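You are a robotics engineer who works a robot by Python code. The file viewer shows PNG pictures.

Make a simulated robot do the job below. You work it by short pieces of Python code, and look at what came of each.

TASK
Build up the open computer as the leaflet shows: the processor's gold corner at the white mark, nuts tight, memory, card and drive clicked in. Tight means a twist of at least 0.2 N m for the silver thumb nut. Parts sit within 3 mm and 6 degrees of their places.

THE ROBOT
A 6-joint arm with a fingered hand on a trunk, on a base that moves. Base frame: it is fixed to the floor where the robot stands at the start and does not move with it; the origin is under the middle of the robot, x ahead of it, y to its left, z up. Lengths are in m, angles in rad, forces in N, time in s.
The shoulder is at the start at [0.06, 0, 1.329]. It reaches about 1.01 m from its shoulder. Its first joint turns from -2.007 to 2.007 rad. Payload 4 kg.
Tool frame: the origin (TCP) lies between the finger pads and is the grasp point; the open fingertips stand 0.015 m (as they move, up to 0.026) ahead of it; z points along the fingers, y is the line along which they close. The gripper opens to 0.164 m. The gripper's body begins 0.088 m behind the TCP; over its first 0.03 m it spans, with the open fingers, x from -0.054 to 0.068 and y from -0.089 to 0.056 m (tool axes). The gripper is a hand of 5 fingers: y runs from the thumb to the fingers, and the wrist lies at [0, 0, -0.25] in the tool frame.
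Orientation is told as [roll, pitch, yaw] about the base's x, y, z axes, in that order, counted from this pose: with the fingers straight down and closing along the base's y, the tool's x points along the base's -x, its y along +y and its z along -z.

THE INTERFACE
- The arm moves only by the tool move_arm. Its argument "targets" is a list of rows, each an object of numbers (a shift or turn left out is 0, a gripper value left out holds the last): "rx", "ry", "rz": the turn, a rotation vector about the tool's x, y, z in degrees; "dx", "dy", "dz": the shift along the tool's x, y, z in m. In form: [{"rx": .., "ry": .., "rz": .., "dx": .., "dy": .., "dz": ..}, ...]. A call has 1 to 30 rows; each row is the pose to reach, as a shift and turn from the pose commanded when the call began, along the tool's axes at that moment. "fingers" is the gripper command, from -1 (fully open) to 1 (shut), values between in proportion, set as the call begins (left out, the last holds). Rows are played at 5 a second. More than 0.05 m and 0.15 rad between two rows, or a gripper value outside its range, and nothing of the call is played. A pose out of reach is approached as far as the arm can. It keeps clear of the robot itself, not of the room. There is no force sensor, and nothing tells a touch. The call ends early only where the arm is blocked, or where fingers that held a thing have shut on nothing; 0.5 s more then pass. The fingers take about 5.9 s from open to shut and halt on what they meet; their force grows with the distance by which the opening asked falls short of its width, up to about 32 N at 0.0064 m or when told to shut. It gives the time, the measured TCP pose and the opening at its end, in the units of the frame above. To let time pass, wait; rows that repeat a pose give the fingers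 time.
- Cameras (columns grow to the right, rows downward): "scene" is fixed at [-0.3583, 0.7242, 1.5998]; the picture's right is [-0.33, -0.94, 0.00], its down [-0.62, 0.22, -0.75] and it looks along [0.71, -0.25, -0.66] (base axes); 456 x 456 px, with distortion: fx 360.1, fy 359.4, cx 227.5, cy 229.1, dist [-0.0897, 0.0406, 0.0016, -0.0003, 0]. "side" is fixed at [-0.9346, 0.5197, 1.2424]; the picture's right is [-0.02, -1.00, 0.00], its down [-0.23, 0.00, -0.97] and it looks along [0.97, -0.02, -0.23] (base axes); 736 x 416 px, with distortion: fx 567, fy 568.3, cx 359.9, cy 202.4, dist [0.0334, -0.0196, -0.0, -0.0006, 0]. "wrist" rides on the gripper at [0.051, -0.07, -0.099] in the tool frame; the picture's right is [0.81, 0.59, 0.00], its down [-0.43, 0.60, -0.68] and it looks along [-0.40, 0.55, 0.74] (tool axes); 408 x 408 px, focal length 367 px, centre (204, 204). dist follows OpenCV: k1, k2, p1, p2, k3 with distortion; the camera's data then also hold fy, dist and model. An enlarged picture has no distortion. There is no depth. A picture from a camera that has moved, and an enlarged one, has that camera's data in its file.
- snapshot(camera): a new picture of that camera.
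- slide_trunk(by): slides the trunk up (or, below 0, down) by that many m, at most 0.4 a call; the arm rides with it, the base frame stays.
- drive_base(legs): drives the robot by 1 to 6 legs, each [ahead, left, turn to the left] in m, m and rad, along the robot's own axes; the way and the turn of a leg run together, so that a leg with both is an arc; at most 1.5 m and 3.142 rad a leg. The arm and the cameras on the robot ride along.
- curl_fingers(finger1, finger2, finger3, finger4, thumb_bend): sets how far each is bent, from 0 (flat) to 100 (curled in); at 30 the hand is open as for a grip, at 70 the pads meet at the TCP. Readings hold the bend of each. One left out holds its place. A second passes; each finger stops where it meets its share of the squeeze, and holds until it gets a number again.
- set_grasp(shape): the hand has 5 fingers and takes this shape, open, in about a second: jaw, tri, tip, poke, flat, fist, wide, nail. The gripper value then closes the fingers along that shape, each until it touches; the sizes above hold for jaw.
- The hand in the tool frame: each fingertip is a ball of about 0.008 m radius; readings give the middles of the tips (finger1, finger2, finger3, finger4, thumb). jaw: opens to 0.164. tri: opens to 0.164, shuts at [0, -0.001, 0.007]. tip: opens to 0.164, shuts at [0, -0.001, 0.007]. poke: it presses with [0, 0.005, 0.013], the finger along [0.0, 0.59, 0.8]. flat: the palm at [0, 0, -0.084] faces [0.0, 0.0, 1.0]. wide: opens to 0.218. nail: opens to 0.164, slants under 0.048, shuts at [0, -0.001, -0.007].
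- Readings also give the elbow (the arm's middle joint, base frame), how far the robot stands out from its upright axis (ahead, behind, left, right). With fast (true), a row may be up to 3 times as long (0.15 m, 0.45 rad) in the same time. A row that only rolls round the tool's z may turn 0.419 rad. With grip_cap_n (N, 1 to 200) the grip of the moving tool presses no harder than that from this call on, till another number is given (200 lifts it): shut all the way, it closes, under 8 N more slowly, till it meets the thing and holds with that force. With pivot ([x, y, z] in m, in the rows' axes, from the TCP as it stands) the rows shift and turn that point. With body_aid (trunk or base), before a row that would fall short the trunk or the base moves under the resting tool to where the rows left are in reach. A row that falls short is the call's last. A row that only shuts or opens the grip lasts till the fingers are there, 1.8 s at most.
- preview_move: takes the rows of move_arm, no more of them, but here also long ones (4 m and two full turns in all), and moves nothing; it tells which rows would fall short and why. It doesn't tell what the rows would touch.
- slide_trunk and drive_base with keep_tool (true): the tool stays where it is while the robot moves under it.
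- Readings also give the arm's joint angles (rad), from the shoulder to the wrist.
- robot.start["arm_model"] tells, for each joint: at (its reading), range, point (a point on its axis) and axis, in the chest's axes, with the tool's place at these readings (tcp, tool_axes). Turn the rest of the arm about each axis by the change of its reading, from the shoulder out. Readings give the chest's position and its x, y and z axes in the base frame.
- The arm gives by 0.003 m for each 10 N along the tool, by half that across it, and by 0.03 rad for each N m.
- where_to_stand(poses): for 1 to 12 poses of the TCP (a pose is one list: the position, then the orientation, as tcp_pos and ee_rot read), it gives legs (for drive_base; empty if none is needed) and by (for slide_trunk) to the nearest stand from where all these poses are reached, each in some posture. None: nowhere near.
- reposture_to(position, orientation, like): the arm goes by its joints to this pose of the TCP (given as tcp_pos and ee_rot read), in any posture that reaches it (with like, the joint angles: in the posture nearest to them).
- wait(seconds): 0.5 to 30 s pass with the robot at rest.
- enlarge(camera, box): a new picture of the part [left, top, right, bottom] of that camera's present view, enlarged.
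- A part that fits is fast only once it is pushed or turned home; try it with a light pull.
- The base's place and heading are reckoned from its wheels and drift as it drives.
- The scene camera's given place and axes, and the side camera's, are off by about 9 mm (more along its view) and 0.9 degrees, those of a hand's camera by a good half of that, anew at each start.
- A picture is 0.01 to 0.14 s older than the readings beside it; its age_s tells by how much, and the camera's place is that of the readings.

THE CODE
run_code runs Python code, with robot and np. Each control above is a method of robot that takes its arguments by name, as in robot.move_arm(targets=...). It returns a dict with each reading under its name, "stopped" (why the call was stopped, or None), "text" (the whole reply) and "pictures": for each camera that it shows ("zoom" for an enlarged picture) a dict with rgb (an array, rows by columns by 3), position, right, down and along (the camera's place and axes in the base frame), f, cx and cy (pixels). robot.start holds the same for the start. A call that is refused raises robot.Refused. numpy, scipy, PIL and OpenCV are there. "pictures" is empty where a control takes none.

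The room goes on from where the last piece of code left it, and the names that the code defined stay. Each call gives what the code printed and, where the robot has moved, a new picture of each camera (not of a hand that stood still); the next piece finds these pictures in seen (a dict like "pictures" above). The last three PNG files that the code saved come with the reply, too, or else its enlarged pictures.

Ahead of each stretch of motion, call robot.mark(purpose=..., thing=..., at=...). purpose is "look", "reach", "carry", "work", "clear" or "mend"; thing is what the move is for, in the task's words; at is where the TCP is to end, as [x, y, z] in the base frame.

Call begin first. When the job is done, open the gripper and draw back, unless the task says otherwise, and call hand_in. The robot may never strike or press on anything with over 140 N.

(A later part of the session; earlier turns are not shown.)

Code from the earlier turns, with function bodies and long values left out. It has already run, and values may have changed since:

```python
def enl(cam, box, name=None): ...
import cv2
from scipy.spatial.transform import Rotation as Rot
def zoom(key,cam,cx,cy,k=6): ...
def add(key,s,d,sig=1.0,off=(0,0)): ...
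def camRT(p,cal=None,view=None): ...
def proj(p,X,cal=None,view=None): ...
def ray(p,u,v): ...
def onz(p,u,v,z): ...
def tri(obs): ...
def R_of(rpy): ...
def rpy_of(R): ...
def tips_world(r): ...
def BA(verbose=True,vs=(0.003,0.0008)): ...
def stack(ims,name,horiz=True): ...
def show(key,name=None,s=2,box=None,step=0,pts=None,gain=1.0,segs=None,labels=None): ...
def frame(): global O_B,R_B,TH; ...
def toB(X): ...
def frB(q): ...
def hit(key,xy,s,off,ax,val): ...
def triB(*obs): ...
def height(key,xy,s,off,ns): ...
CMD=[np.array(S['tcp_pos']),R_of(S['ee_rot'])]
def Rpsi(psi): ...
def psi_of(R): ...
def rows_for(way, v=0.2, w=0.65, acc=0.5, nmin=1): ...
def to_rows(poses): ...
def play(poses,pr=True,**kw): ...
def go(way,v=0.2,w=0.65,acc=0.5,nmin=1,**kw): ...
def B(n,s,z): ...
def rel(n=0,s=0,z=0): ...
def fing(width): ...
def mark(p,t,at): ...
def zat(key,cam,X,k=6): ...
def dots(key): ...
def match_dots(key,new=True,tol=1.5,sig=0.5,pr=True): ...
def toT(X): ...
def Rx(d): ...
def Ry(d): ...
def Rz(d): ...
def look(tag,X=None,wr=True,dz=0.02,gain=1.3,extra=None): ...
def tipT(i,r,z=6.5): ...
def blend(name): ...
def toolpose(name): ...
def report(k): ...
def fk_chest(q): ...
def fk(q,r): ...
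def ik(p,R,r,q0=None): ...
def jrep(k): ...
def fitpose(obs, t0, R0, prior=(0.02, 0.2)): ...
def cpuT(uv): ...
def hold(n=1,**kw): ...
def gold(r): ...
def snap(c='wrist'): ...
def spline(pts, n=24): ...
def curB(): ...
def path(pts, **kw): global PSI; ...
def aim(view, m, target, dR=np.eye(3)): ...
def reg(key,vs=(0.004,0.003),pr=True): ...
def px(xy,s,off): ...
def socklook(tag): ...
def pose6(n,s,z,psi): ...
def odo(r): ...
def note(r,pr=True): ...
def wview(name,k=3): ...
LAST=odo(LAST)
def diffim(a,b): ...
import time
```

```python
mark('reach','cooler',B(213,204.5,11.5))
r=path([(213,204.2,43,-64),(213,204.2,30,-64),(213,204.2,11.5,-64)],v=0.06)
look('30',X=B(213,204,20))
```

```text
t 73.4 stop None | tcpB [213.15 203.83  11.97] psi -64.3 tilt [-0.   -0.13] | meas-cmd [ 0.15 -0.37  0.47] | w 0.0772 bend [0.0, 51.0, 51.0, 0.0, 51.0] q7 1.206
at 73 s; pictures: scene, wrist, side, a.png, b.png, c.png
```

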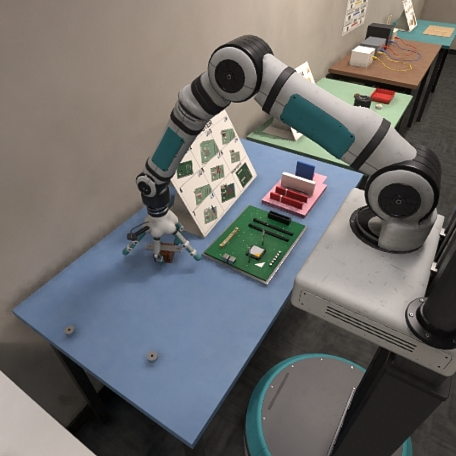

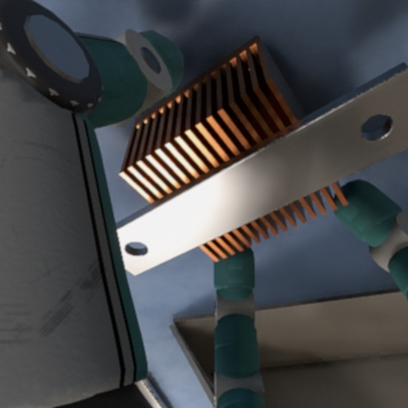

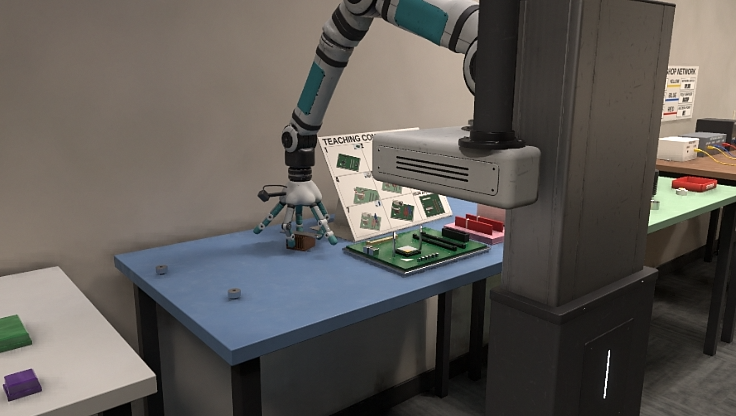

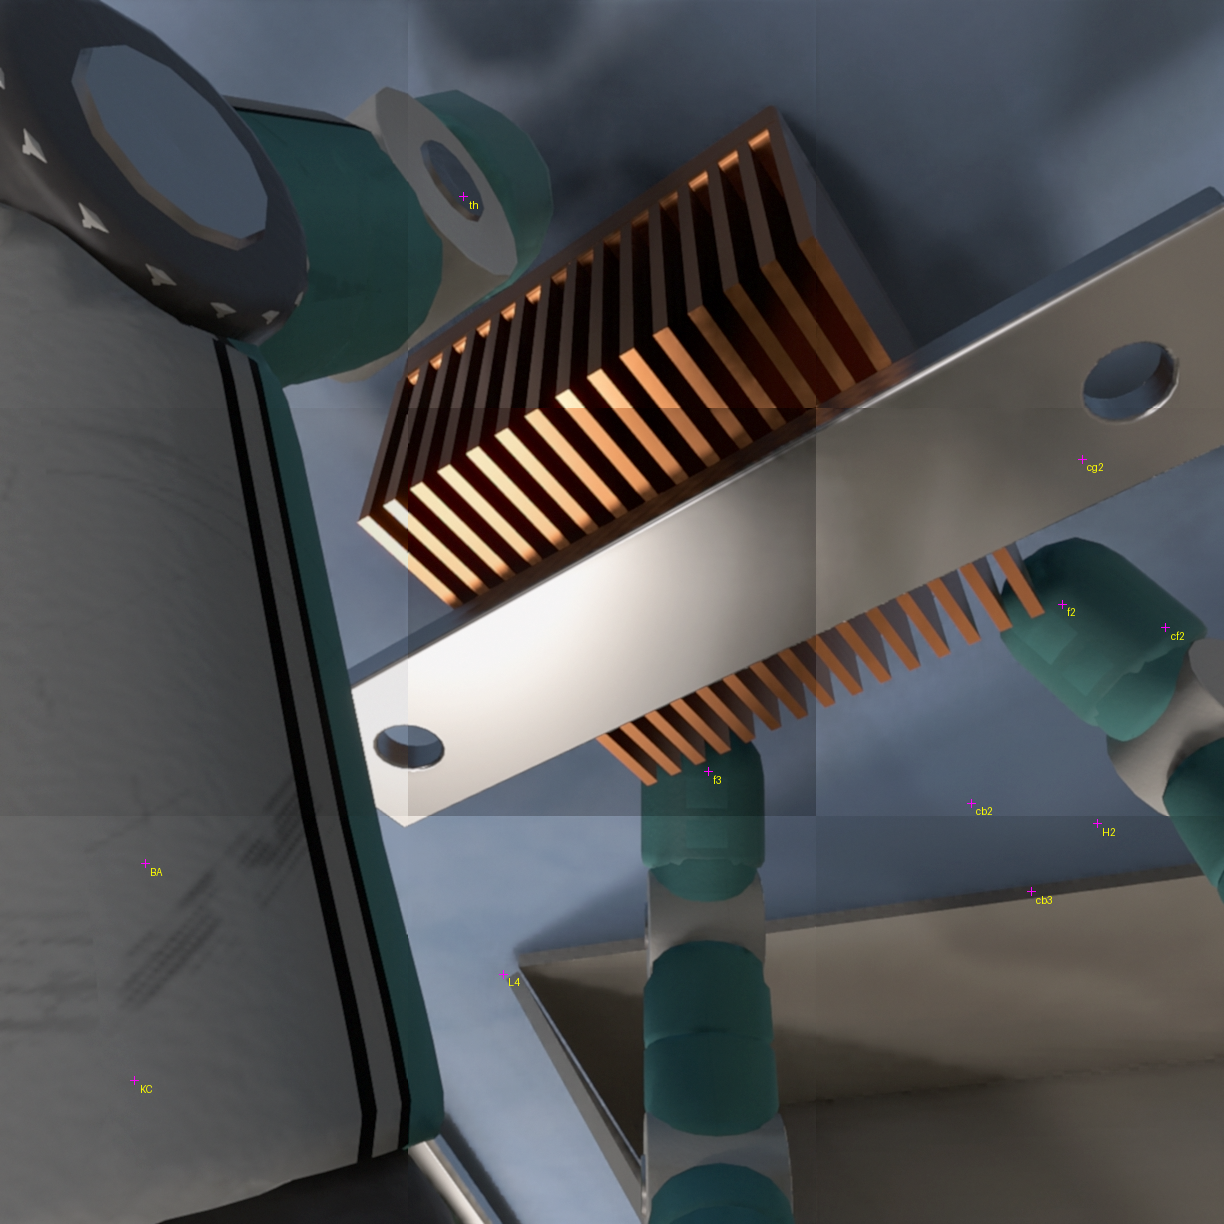

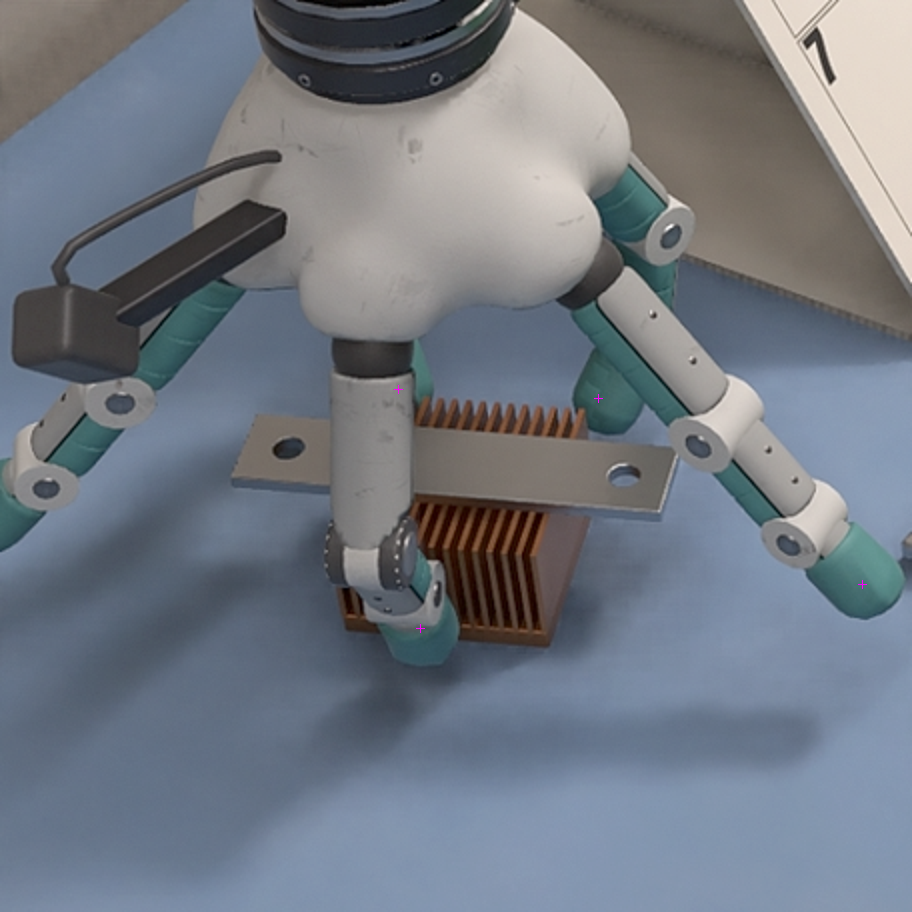

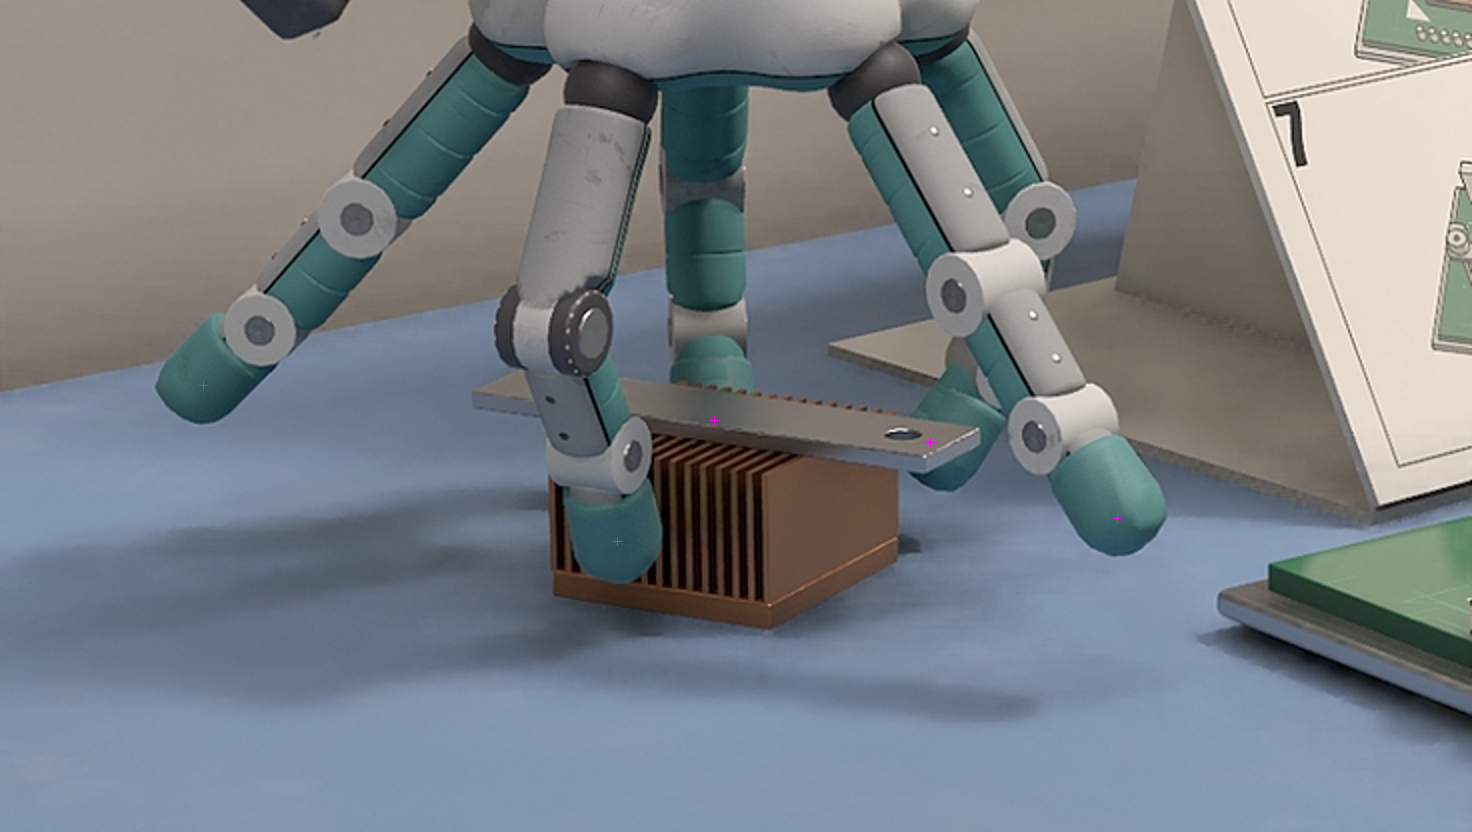

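```python
cm=dict(H1=((1131,381),21.8),H2=((409,747),21.8),F0=((812,237),18.0),F1=((1045,612),18.0),F2=((649,785),18.0),F3=((357,522),18.0),G0=((773,106),-16.0),b3=((405,826),21.8))
W={n:hit('w30',xy,1,(0,0),2,z) for n,(xy,z) in cm.items()}
c=(W['H1']+W['H2'])/2; ex=(W['H1']-W['H2']); print(c,np.linalg.norm(ex)); ex/=np.linalg.norm(ex); ez=np.array([0,0,-1.]); Rk=np.array([ex,np.cross(ez,ex),ez]).T
for n in W: print(n,(W[n]-c)@Rk)
t,R=toolpose('w30'); print('in tool',(B(*c)-t)@R*1000,np.degrees(Rot.from_matrix(R.T@R_B@Rk).as_rotvec()))
r=hold(1,fingers=1,grip_cap_n=20); print(np.array(r['fingertips'])*1000)
wview('w31')
mark('carry','cooler',B(-26,62,38))
r=go([(rel(z=12),None)],v=0.04); print(np.array(r['fingertips'])*1000)
wview('w32'); stack([show('w31',None,1,[300,50,1224,900],gain=1.2),show('w32',None,1,[300,50,1224,900],gain=1.2)],'a.png')
zat('sd_h6','side',LAST['tcp_pos']); show('sd_h6','c.png',2,gain=1.3)
```

```text
[211.5  207.37  21.8 ] 88.46488776525031
H1 [44.23  0.    0.  ]
H2 [-44.23   0.     0.  ]
F0 [ 26.82 -26.93   3.8 ]
F1 [27.06 27.14  3.8 ]
F2 [-27.05  27.14   3.8 ]
F3 [-27.23 -27.18   3.8 ]
G0 [ 26.69 -26.52  37.8 ]
b3 [-55.72  11.64   0.  ]
in tool [  0.25  -4.05 -10.09] [0.14 0.09 0.28]
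t 75.3 stop None | tcpB [213.07 203.89  11.57] psi -64.3 tilt [-0.05 -0.02] | meas-cmd [ 0.07 -0.31  0.07] | w 0.0558 bend [16.0, 58.0, 58.0, 17.0, 56.0] q7 1.204
[[ 101.1  -33.    -0.9]
 [  17.3   27.9    5. ]
 [ -17.5   27.7    5.1]
 [-101.4  -33.2   -0.8]
 [   0.4  -36.1    6.5]]
t 76.3 stop None | tcpB [213.24 204.26  24.17] psi -64.3 tilt [ 0.05 -0.23] | meas-cmd [0.24 0.06 0.67] | w 0.0559 bend [18.0, 58.0, 58.0, 23.0, 56.0] q7 1.206
[[ 98.  -32.2   1.5]
 [ 18.8  27.6   5.7]
 [-17.5  27.7   5.1]
 [-92.6 -29.6   4.3]
 [  0.4 -36.1   6.5]]
at 76 s; pictures: scene, wrist, side, a.png, c.png
```

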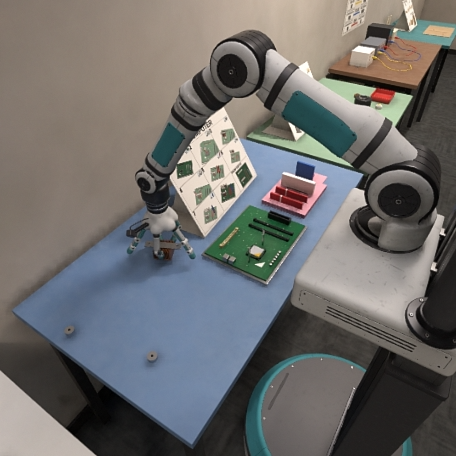

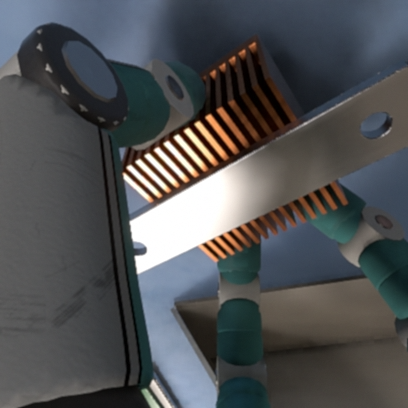

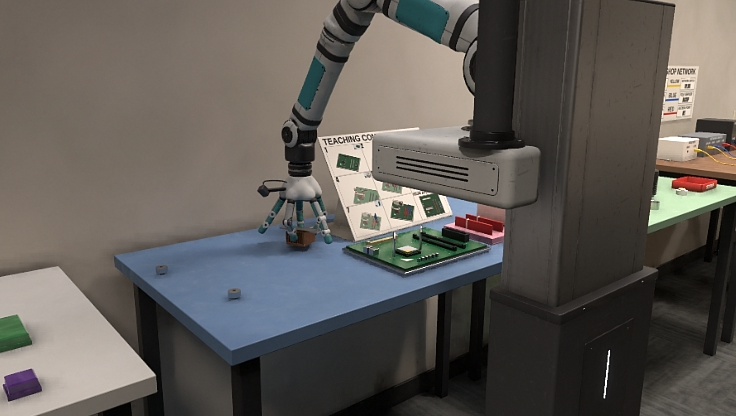

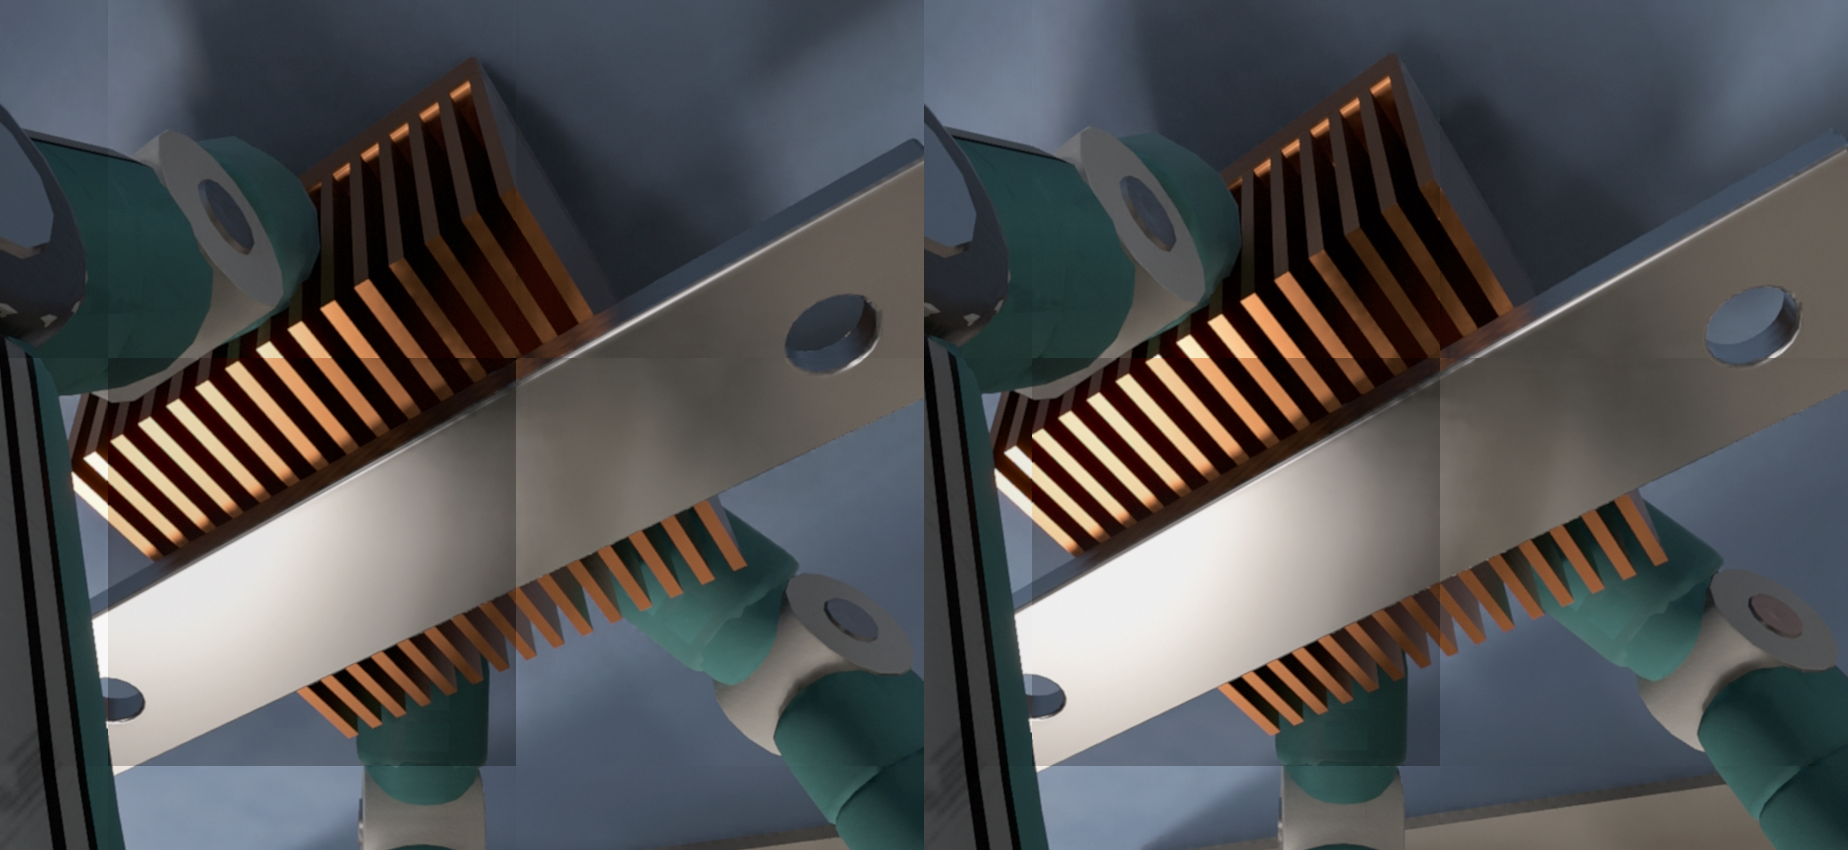

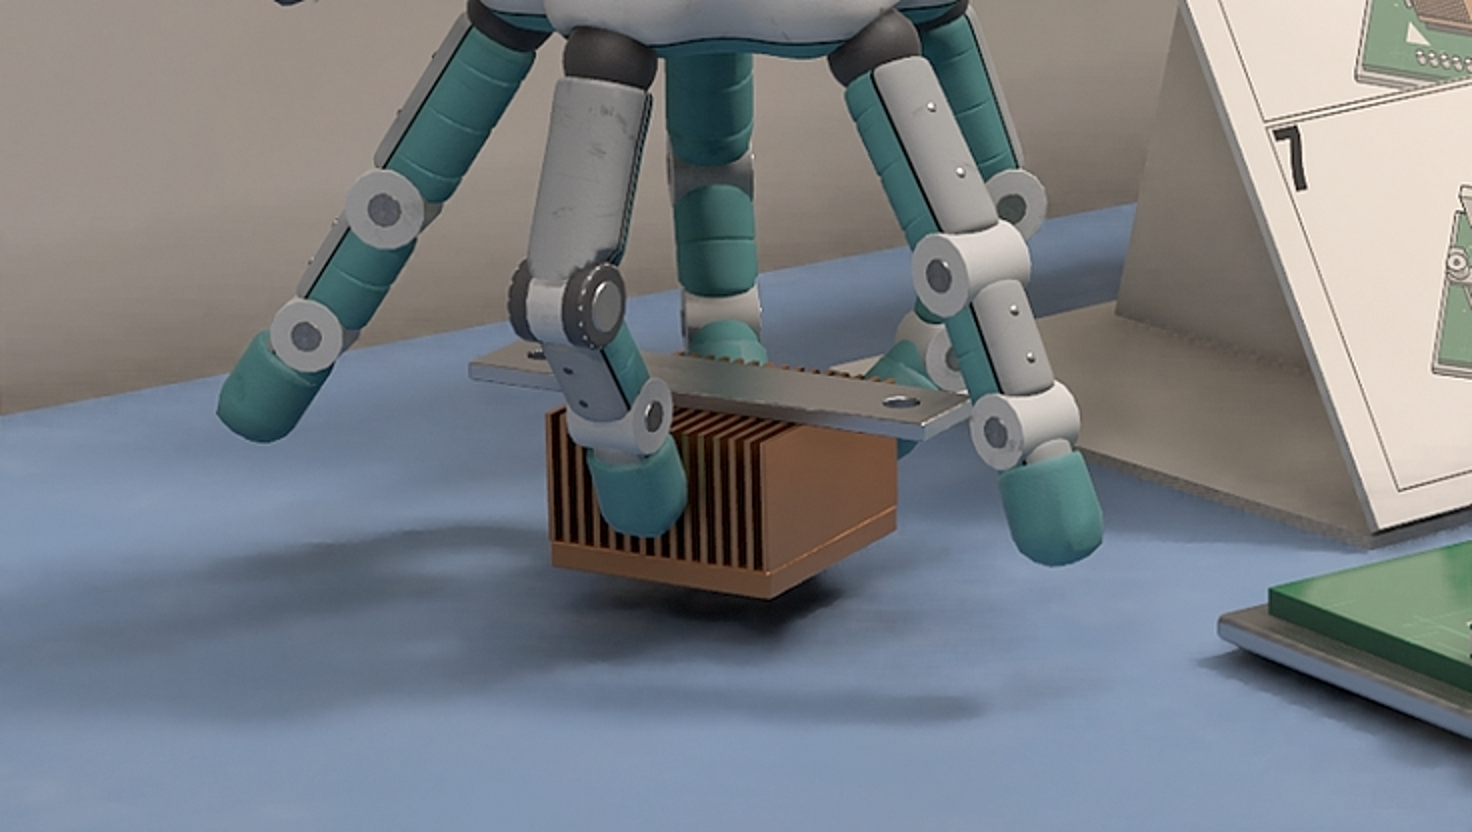

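```python
r=path([(200,200,75,-60),(60,120,112,-22),(-25.9,62,108,0),(-25.9,62,61,0)],v=0.14,acc=0.7)
print(np.array(r['fingertips'])*1000)
look('33',X=B(-30,62,50)); match_dots('w33',tol=2); reg('w33')
```

```text
t 79.9 stop None | tcpB [-27.64  62.5   62.27] psi -0.0 tilt [0.   0.06] | meas-cmd [-1.74  0.5   1.27] | w 0.055 bend [18.0, 58.0, 58.0, 25.0, 55.0] q7 -0.298
[[ 98.  -32.2   1.5]
 [ 18.5  26.5   6.6]
 [-20.   25.6   6. ]
 [-91.5 -29.6   4.2]
 [  0.8 -37.8   7.2]]
w33 dots 2 matched 2 shift [-0.58  0.19  0.04] area 7.3016565085910194
w33 2 pts rms 0.09 []
w33 true [-27.11  62.63  61.6 ] psi 0.05 tilt [0.01 0.13] | true-cmd [-1.21  0.63  0.6 ] rot [ 0.13 -0.01  0.05] | true-read [ 0.52  0.13 -0.67]
at 80 s; pictures: scene, wrist, side, a.png, b.png, c.png
```

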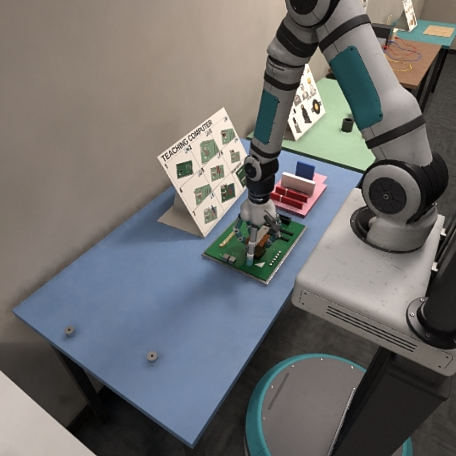

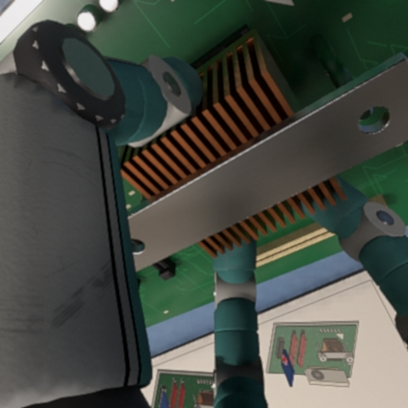

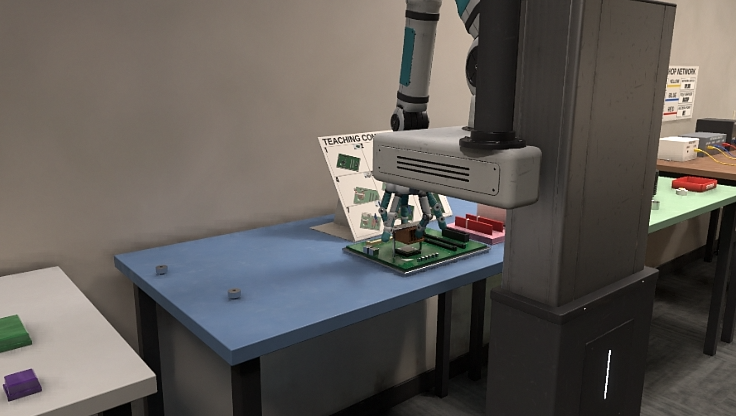

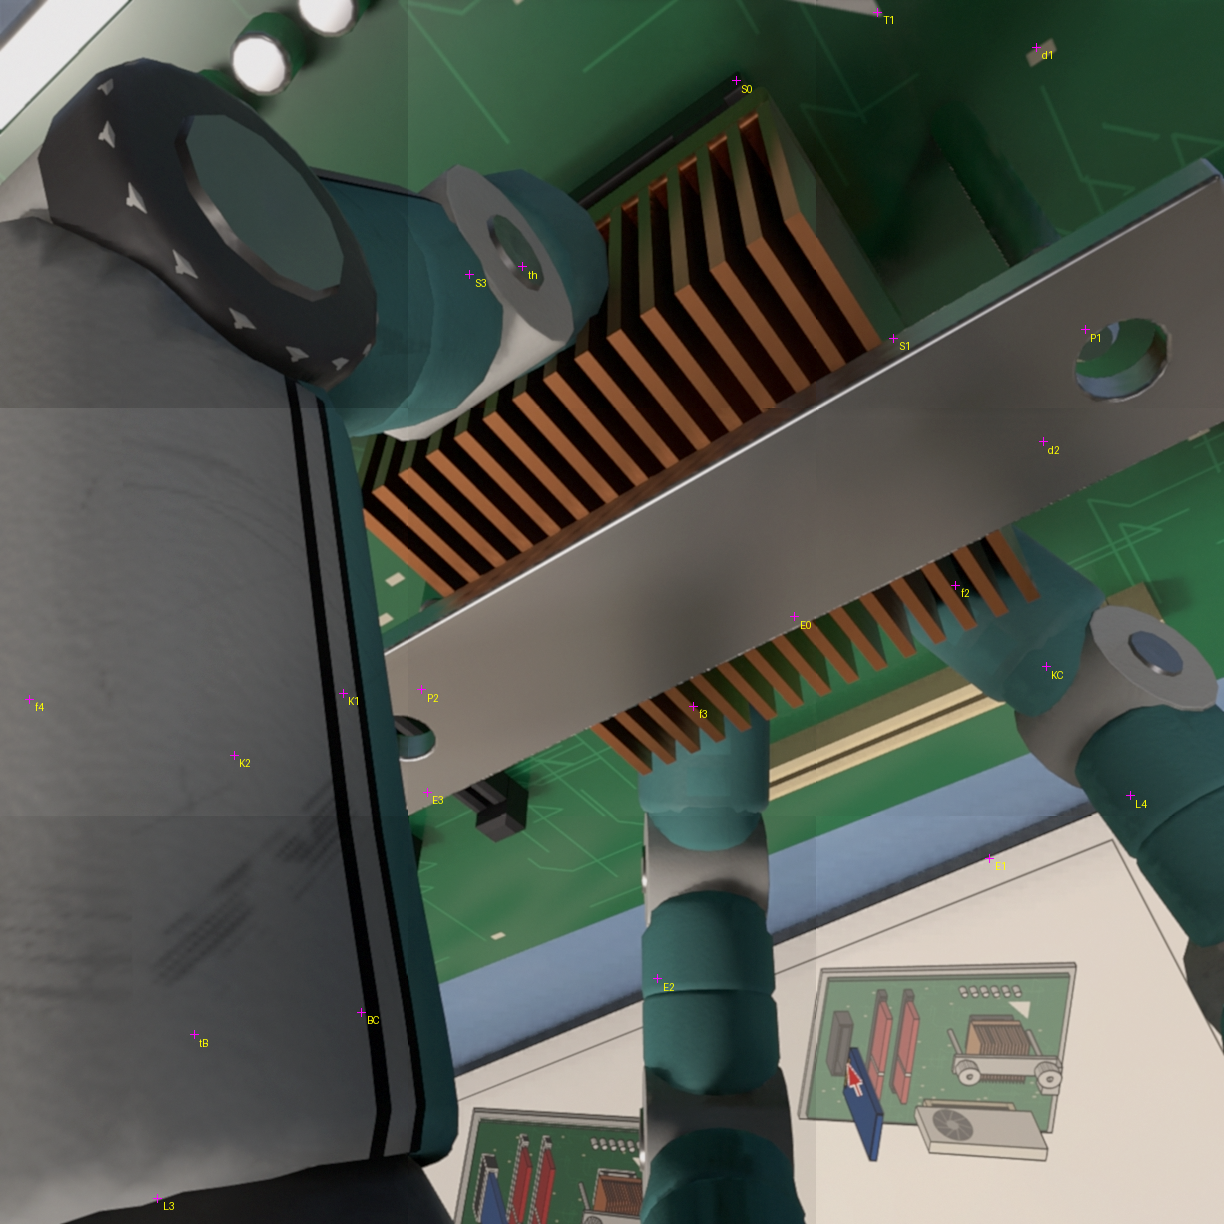

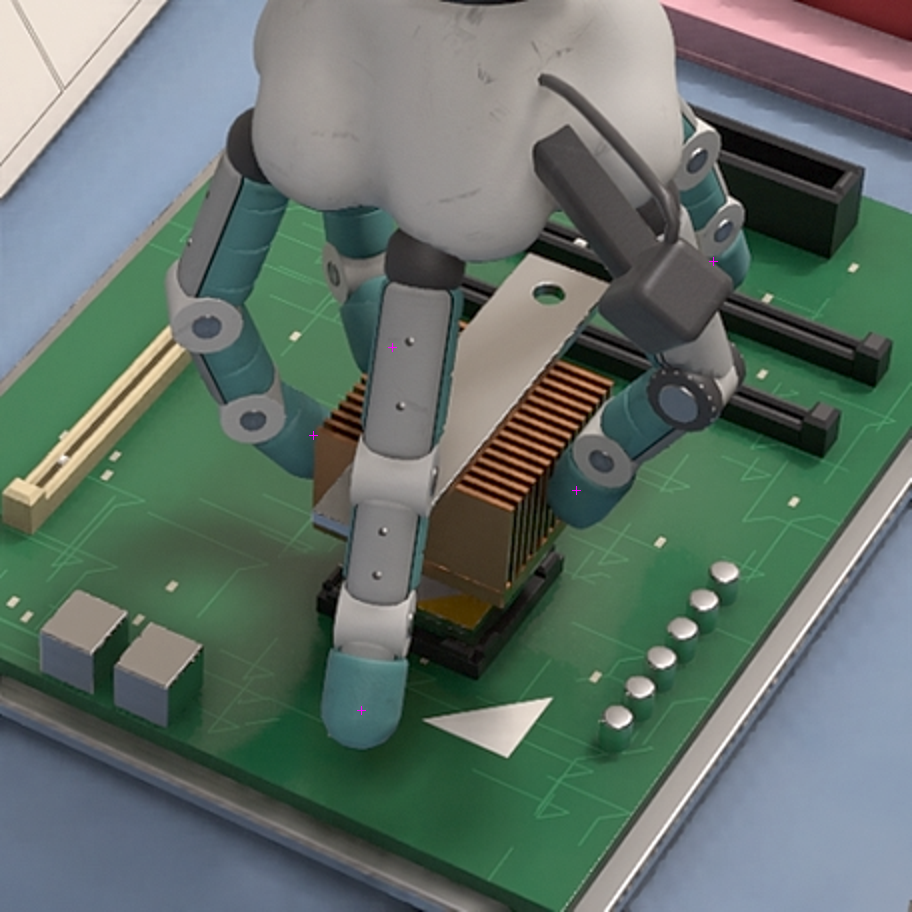

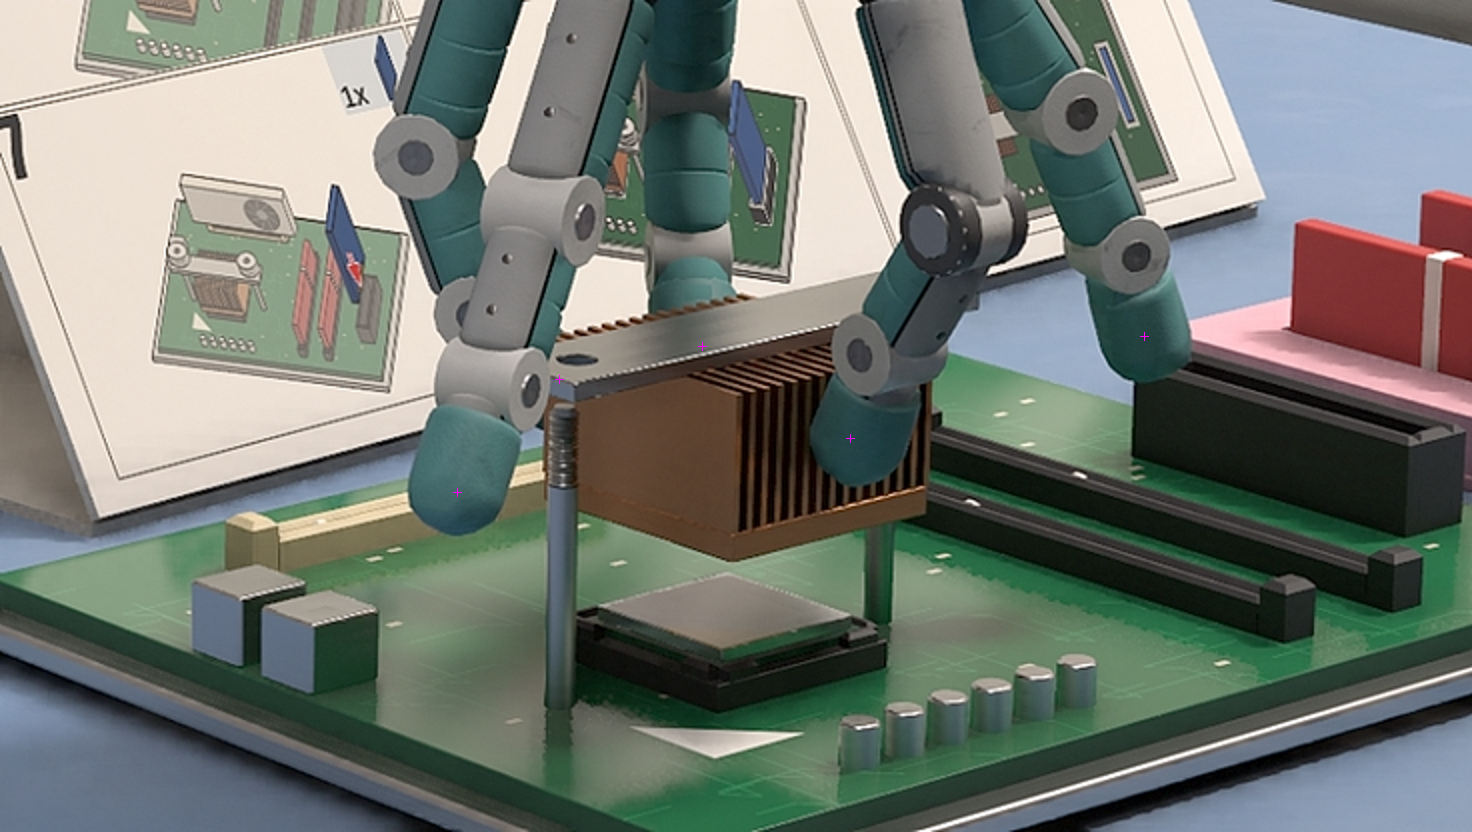

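```python
add('w33',1,dict(d1=(1041,52),T1=(882,16)),1.5); reg('w33')
CM={k:np.array(v)/1000 for k,v in dict(H1=(44.1,0,0),H2=(-44.1,0,0),F0=(27,-27,3.8),F1=(27,27,3.8),F2=(-27,27,3.8),F3=(-27,-27,3.8),G0=(26.6,-26.6,37.8),G3=(-26.6,-26.6,37.8)).items()}
t,R=toolpose('w33')
obs=[('w33',CM[n],xy,2) for n,xy in dict(H1=(1123,360),F0=(802,211),F1=(1040,596),F2=(645,775),G0=(763,88)).items()]
obs+=[('sc_h33',CM[n],px(xy,2,(0,0)),.5) for n,xy in dict(H2=(548,292.5),F0=(512,507),F3=(613,380)).items()]
obs+=[('sd_h33',CM[n],px(xy,2,(0,0)),.5) for n,xy in dict(H1=(577,359),F0=(736,393),G0=(734,562),G3=(925,512)).items()]
tt,RR,e=fitpose(obs,t+R@[0,-.005,-.009],R); print(toB(tt)*1000,psi_of(RR),np.degrees(RR[:,2]@R_B),e)
for n in ['H1','H2']: print(n,toB(tt+RR@CM[n])*1000)
print('in tool',(tt-t)@R*1000)
```

```text
w33 4 pts rms 0.31 []
w33 true [-26.99  62.37  61.17] psi 0.08 tilt [0.05 0.1 ] | true-cmd [-1.09  0.37  0.17] rot [ 0.1  -0.05  0.08] | true-read [ 0.65 -0.14 -1.09]
[-33.28  62.89  71.54] 0.4318018516607196 [ -0.29   0.15 -57.29] [ 0.37 -0.09 -1.36  1.22  0.54  0.29 -0.52  0.66 -1.75 -0.93  0.18  0.86 -0.36  2.14 -0.22  0.45 -1.18  0.28  0.64 -0.58 -1.23 -0.84  0.09 -0.23]
H1 [-33.61 106.99  71.66]
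H2 [-32.95  18.79  71.43]
in tool [  0.55  -6.28 -10.37]
at 80 s; pictures: none, as the robot has not moved
```

```python
r=go([(rel(n=3.5,s=-0.85,z=-5.3),CMD[1]@Rz(0.3))],v=0.02)
wview('w34'); match_dots('w34',tol=2)
zat('sd_h34','side',B(-30,62,50)); zat('sc_h34','scene',B(-30,62,50))
show('w34','a.png',1,gain=1.3); show('sc_h34','b.png',2,gain=1.3); show('sd_h34','c.png',2,gain=1.3)
```

```text
t 81.0 stop None | tcpB [-22.52  61.86  56.47] psi -0.5 tilt [0.06 0.17] | meas-cmd [-0.12  0.71  0.77] | w 0.055 bend [18.0, 58.0, 58.0, 25.0, 55.0] q7 -0.286
w34 dots 2 matched 2 shift [-0.54 -0.63  0.04] area 7.230534707339294
at 81 s; pictures: scene, wrist, side, a.png, b.png, c.png
```

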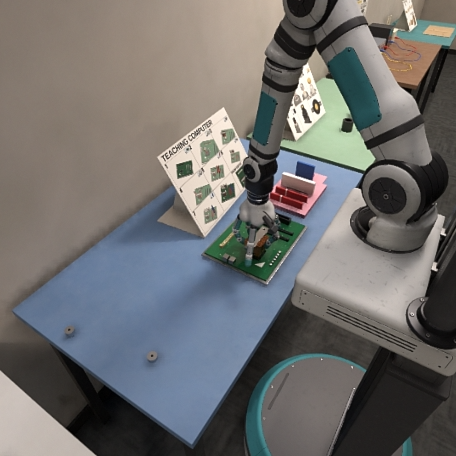

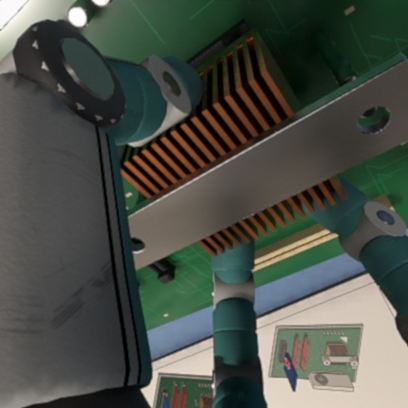

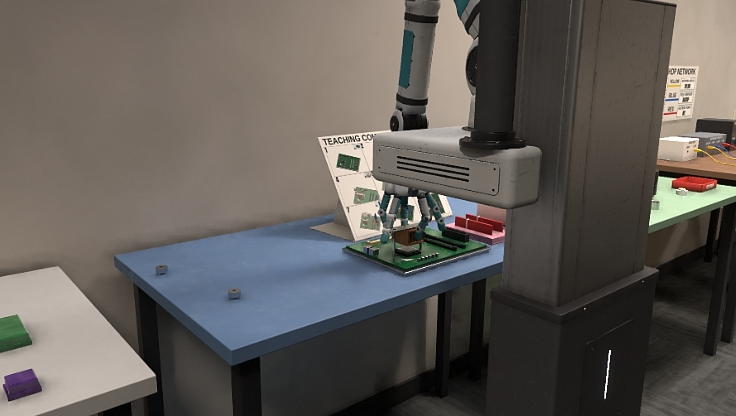

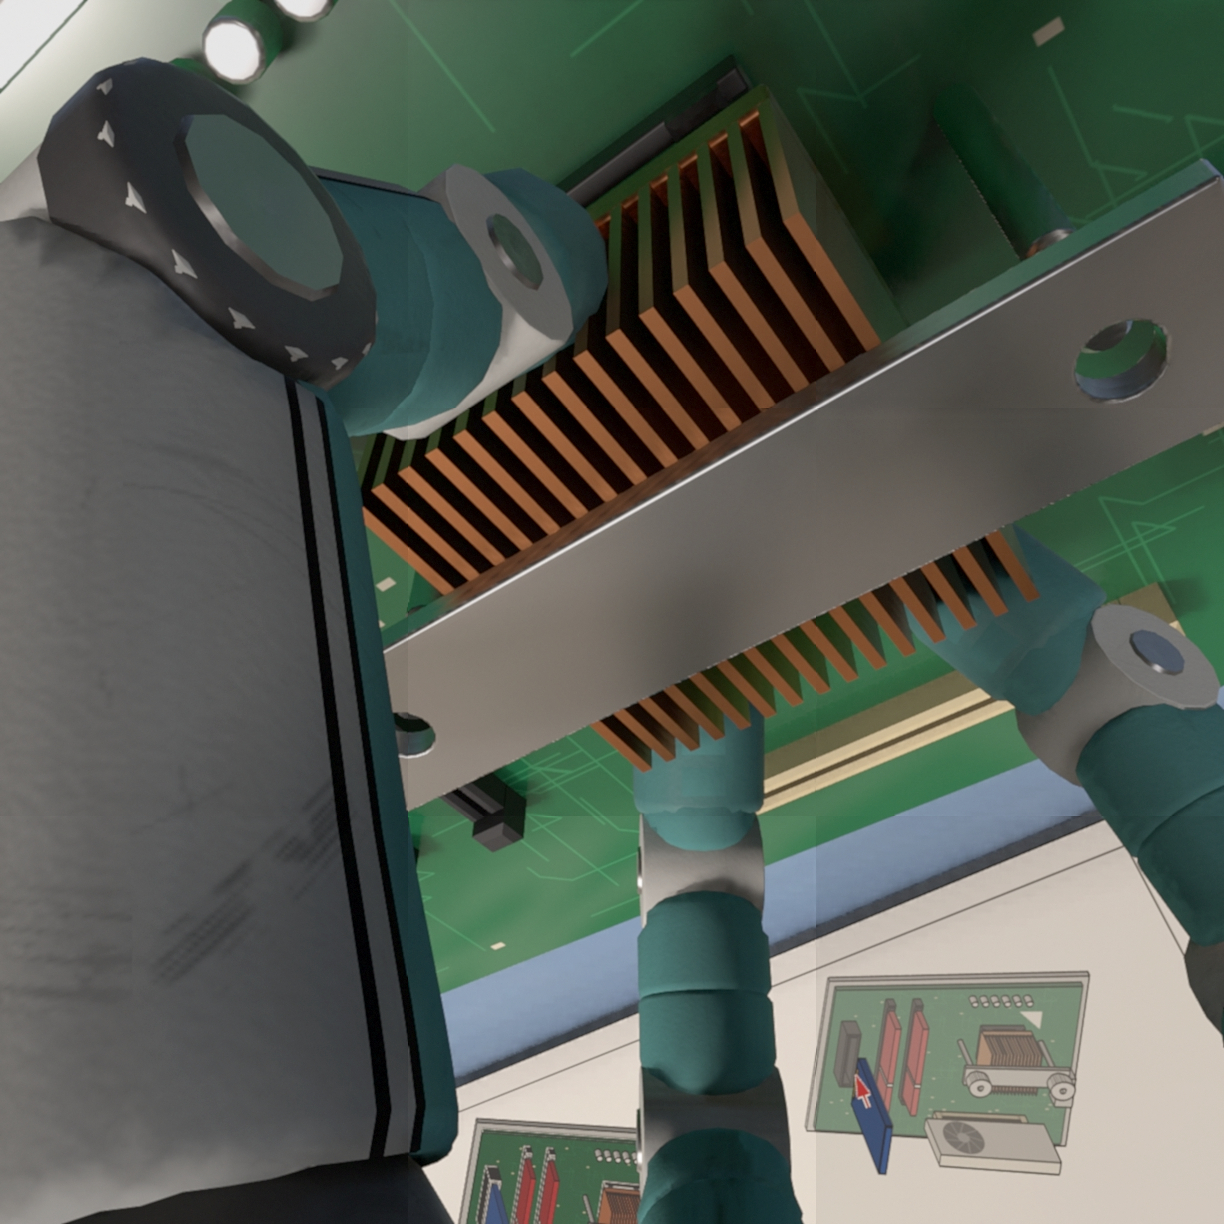

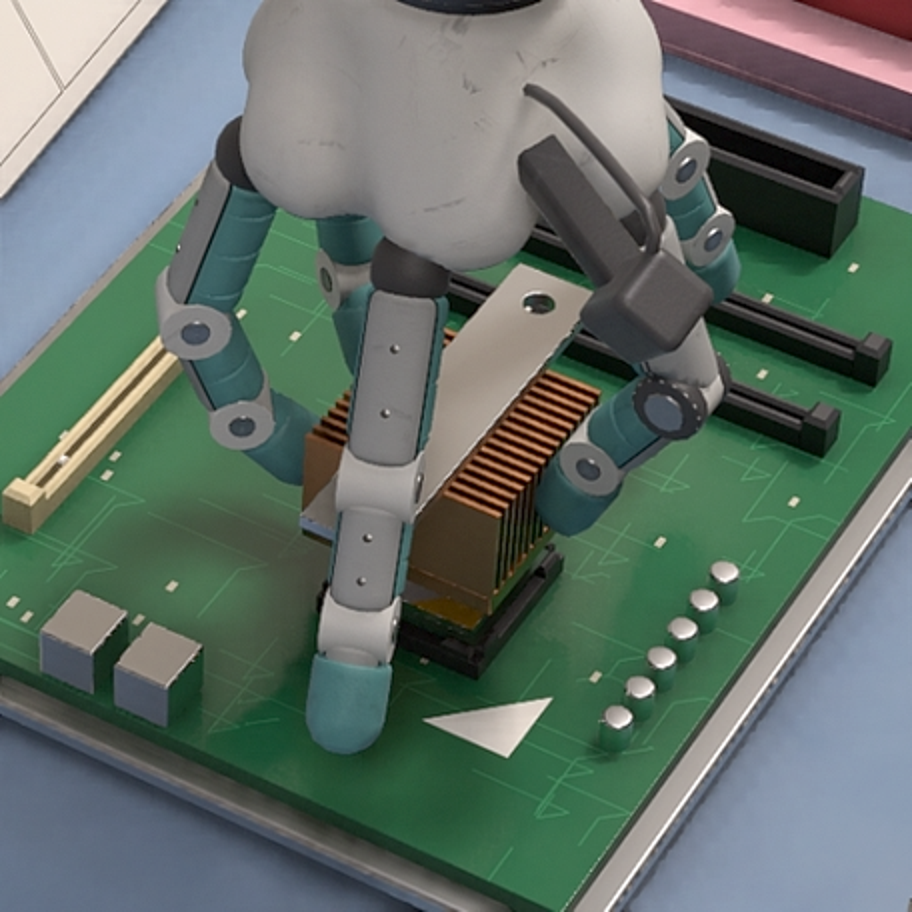

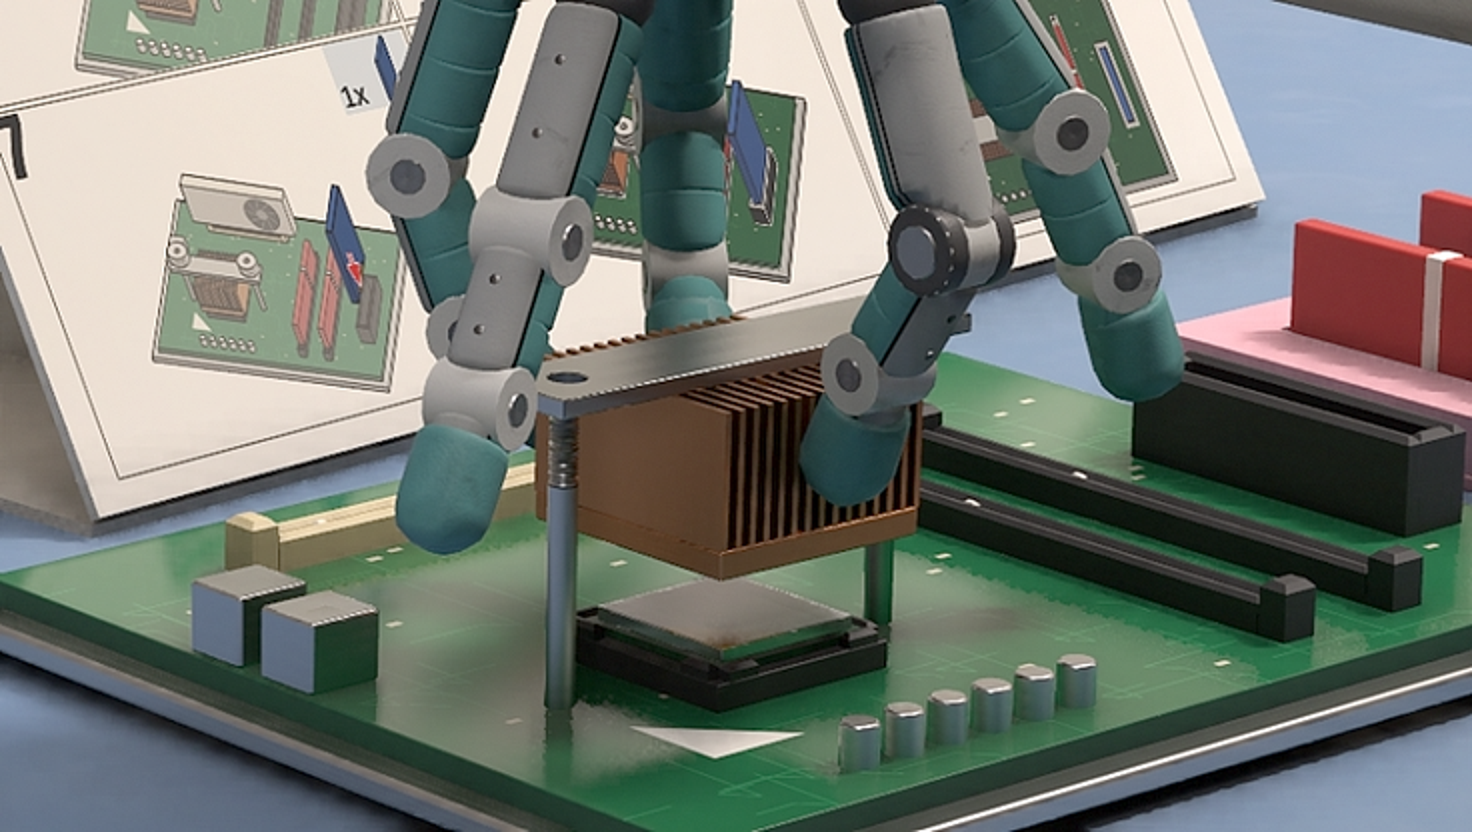

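```python
add('w34',1,dict(d1=(1048,31),S0=(734,68)),1.5); reg('w34')
t,R=toolpose('w34')
obs=[('w34',CM[n],xy,2) for n,xy in dict(H1=(1123,361),F0=(801,212),F1=(1040,595),F2=(644,772),G0=(765,85)).items()]
obs+=[('sc_h34',CM[n],px(xy,2,(0,0)),.5) for n,xy in dict(H2=(537.5,302.5),F0=(498,515),F3=(602,390)).items()]
obs+=[('sd_h34',CM[n],px(xy,2,(0,0)),.5) for n,xy in dict(H1=(567,377),F0=(724,411),G0=(722,581),G3=(917,532)).items()]
tt,RR,e=fitpose(obs,t+R@[0,-.005,-.009],R); print(toB(tt)*1000,psi_of(RR),np.degrees(RR[:,2]@R_B),e)
for n in ['H1','H2']: print(n,toB(tt+RR@CM[n])*1000)
```

```text
w34 4 pts rms 0.15 []
w34 true [-23.55  61.29  56.33] psi -0.45 tilt [0.05 0.06] | true-cmd [-1.15  0.14  0.63] rot [ 0.06 -0.05 -0.15] | true-read [-1.03 -0.56 -0.13]
[-29.88  61.87  66.51] -0.25318631888023163 [ -0.64   0.5  -57.29] [ 0.63  0.03 -0.3   0.81  0.07  0.37 -0.55  0.34 -1.93 -0.93  1.13  0.45  0.19  0.92 -0.47 -0.48 -1.51  0.78  1.2   0.2  -0.61 -1.27 -1.31  0.34]
H1 [-29.68 105.97  66.9 ]
H2 [-30.08  17.77  66.12]
at 81 s; pictures: none, as the robot has not moved
```

```python
def patchshift(a,b,box,m=12):
    l,t,r,bt=box; A=cv2.cvtColor(a,cv2.COLOR_RGB2GRAY); Bb=cv2.cvtColor(b,cv2.COLOR_RGB2GRAY)
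    res=cv2.matchTemplate(Bb[t-m:bt+m,l-m:r+m],A[t:bt,l:r],cv2.TM_CCOEFF_NORMED); y,x=np.unravel_index(res.argmax(),res.shape)
    def sub(v,i): return 0 if i==0 or i==len(v)-1 else 0.5*(v[i-1]-v[i+1])/(v[i-1]-2*v[i]+v[i+1])
    return np.array([x-m+sub(res[y],x),y-m+sub(res[:,x],y),res.max()])
def wr(): return snap()['pictures']['wrist']['rgb']
a0=wr()
r=go([(rel(z=-7),None)],v=0.02); sh=patchshift(a0,wr(),[200,110,300,200]); print(sh)
if np.hypot(*sh[:2])<2.5 and r['tcp_pos'][2]-CMD[0][2]<0.003:
    r=go([(rel(z=-12),None)],v=0.025); print(patchshift(a0,wr(),[200,110,300,200]))
zat('sd_h35','side',B(-30,62,50)); zat('sc_h35','scene',B(-30,62,50))
show('sc_h35','b.png',2,gain=1.3); show('sd_h35','c.png',2,gain=1.3)
```

```text
t 82.7 stop None | tcpB [-21.89  61.36  47.97] psi -0.5 tilt [-0.06  0.17] | meas-cmd [ 0.51  0.21 -0.73] | w 0.0552 bend [18.0, 58.0, 58.0, 25.0, 55.0] q7 -0.284
[-0.03 -0.02  1.  ]
t 83.9 stop None | tcpB [-22.83  62.75  38.97] psi -0.6 tilt [0.06 0.06] | meas-cmd [-0.43  1.6   2.27] | w 0.0552 bend [18.0, 58.0, 58.0, 25.0, 55.0] q7 -0.284
[ 0.61 -0.11  0.98]
at 84 s; pictures: scene, wrist, side, b.png, c.png
```

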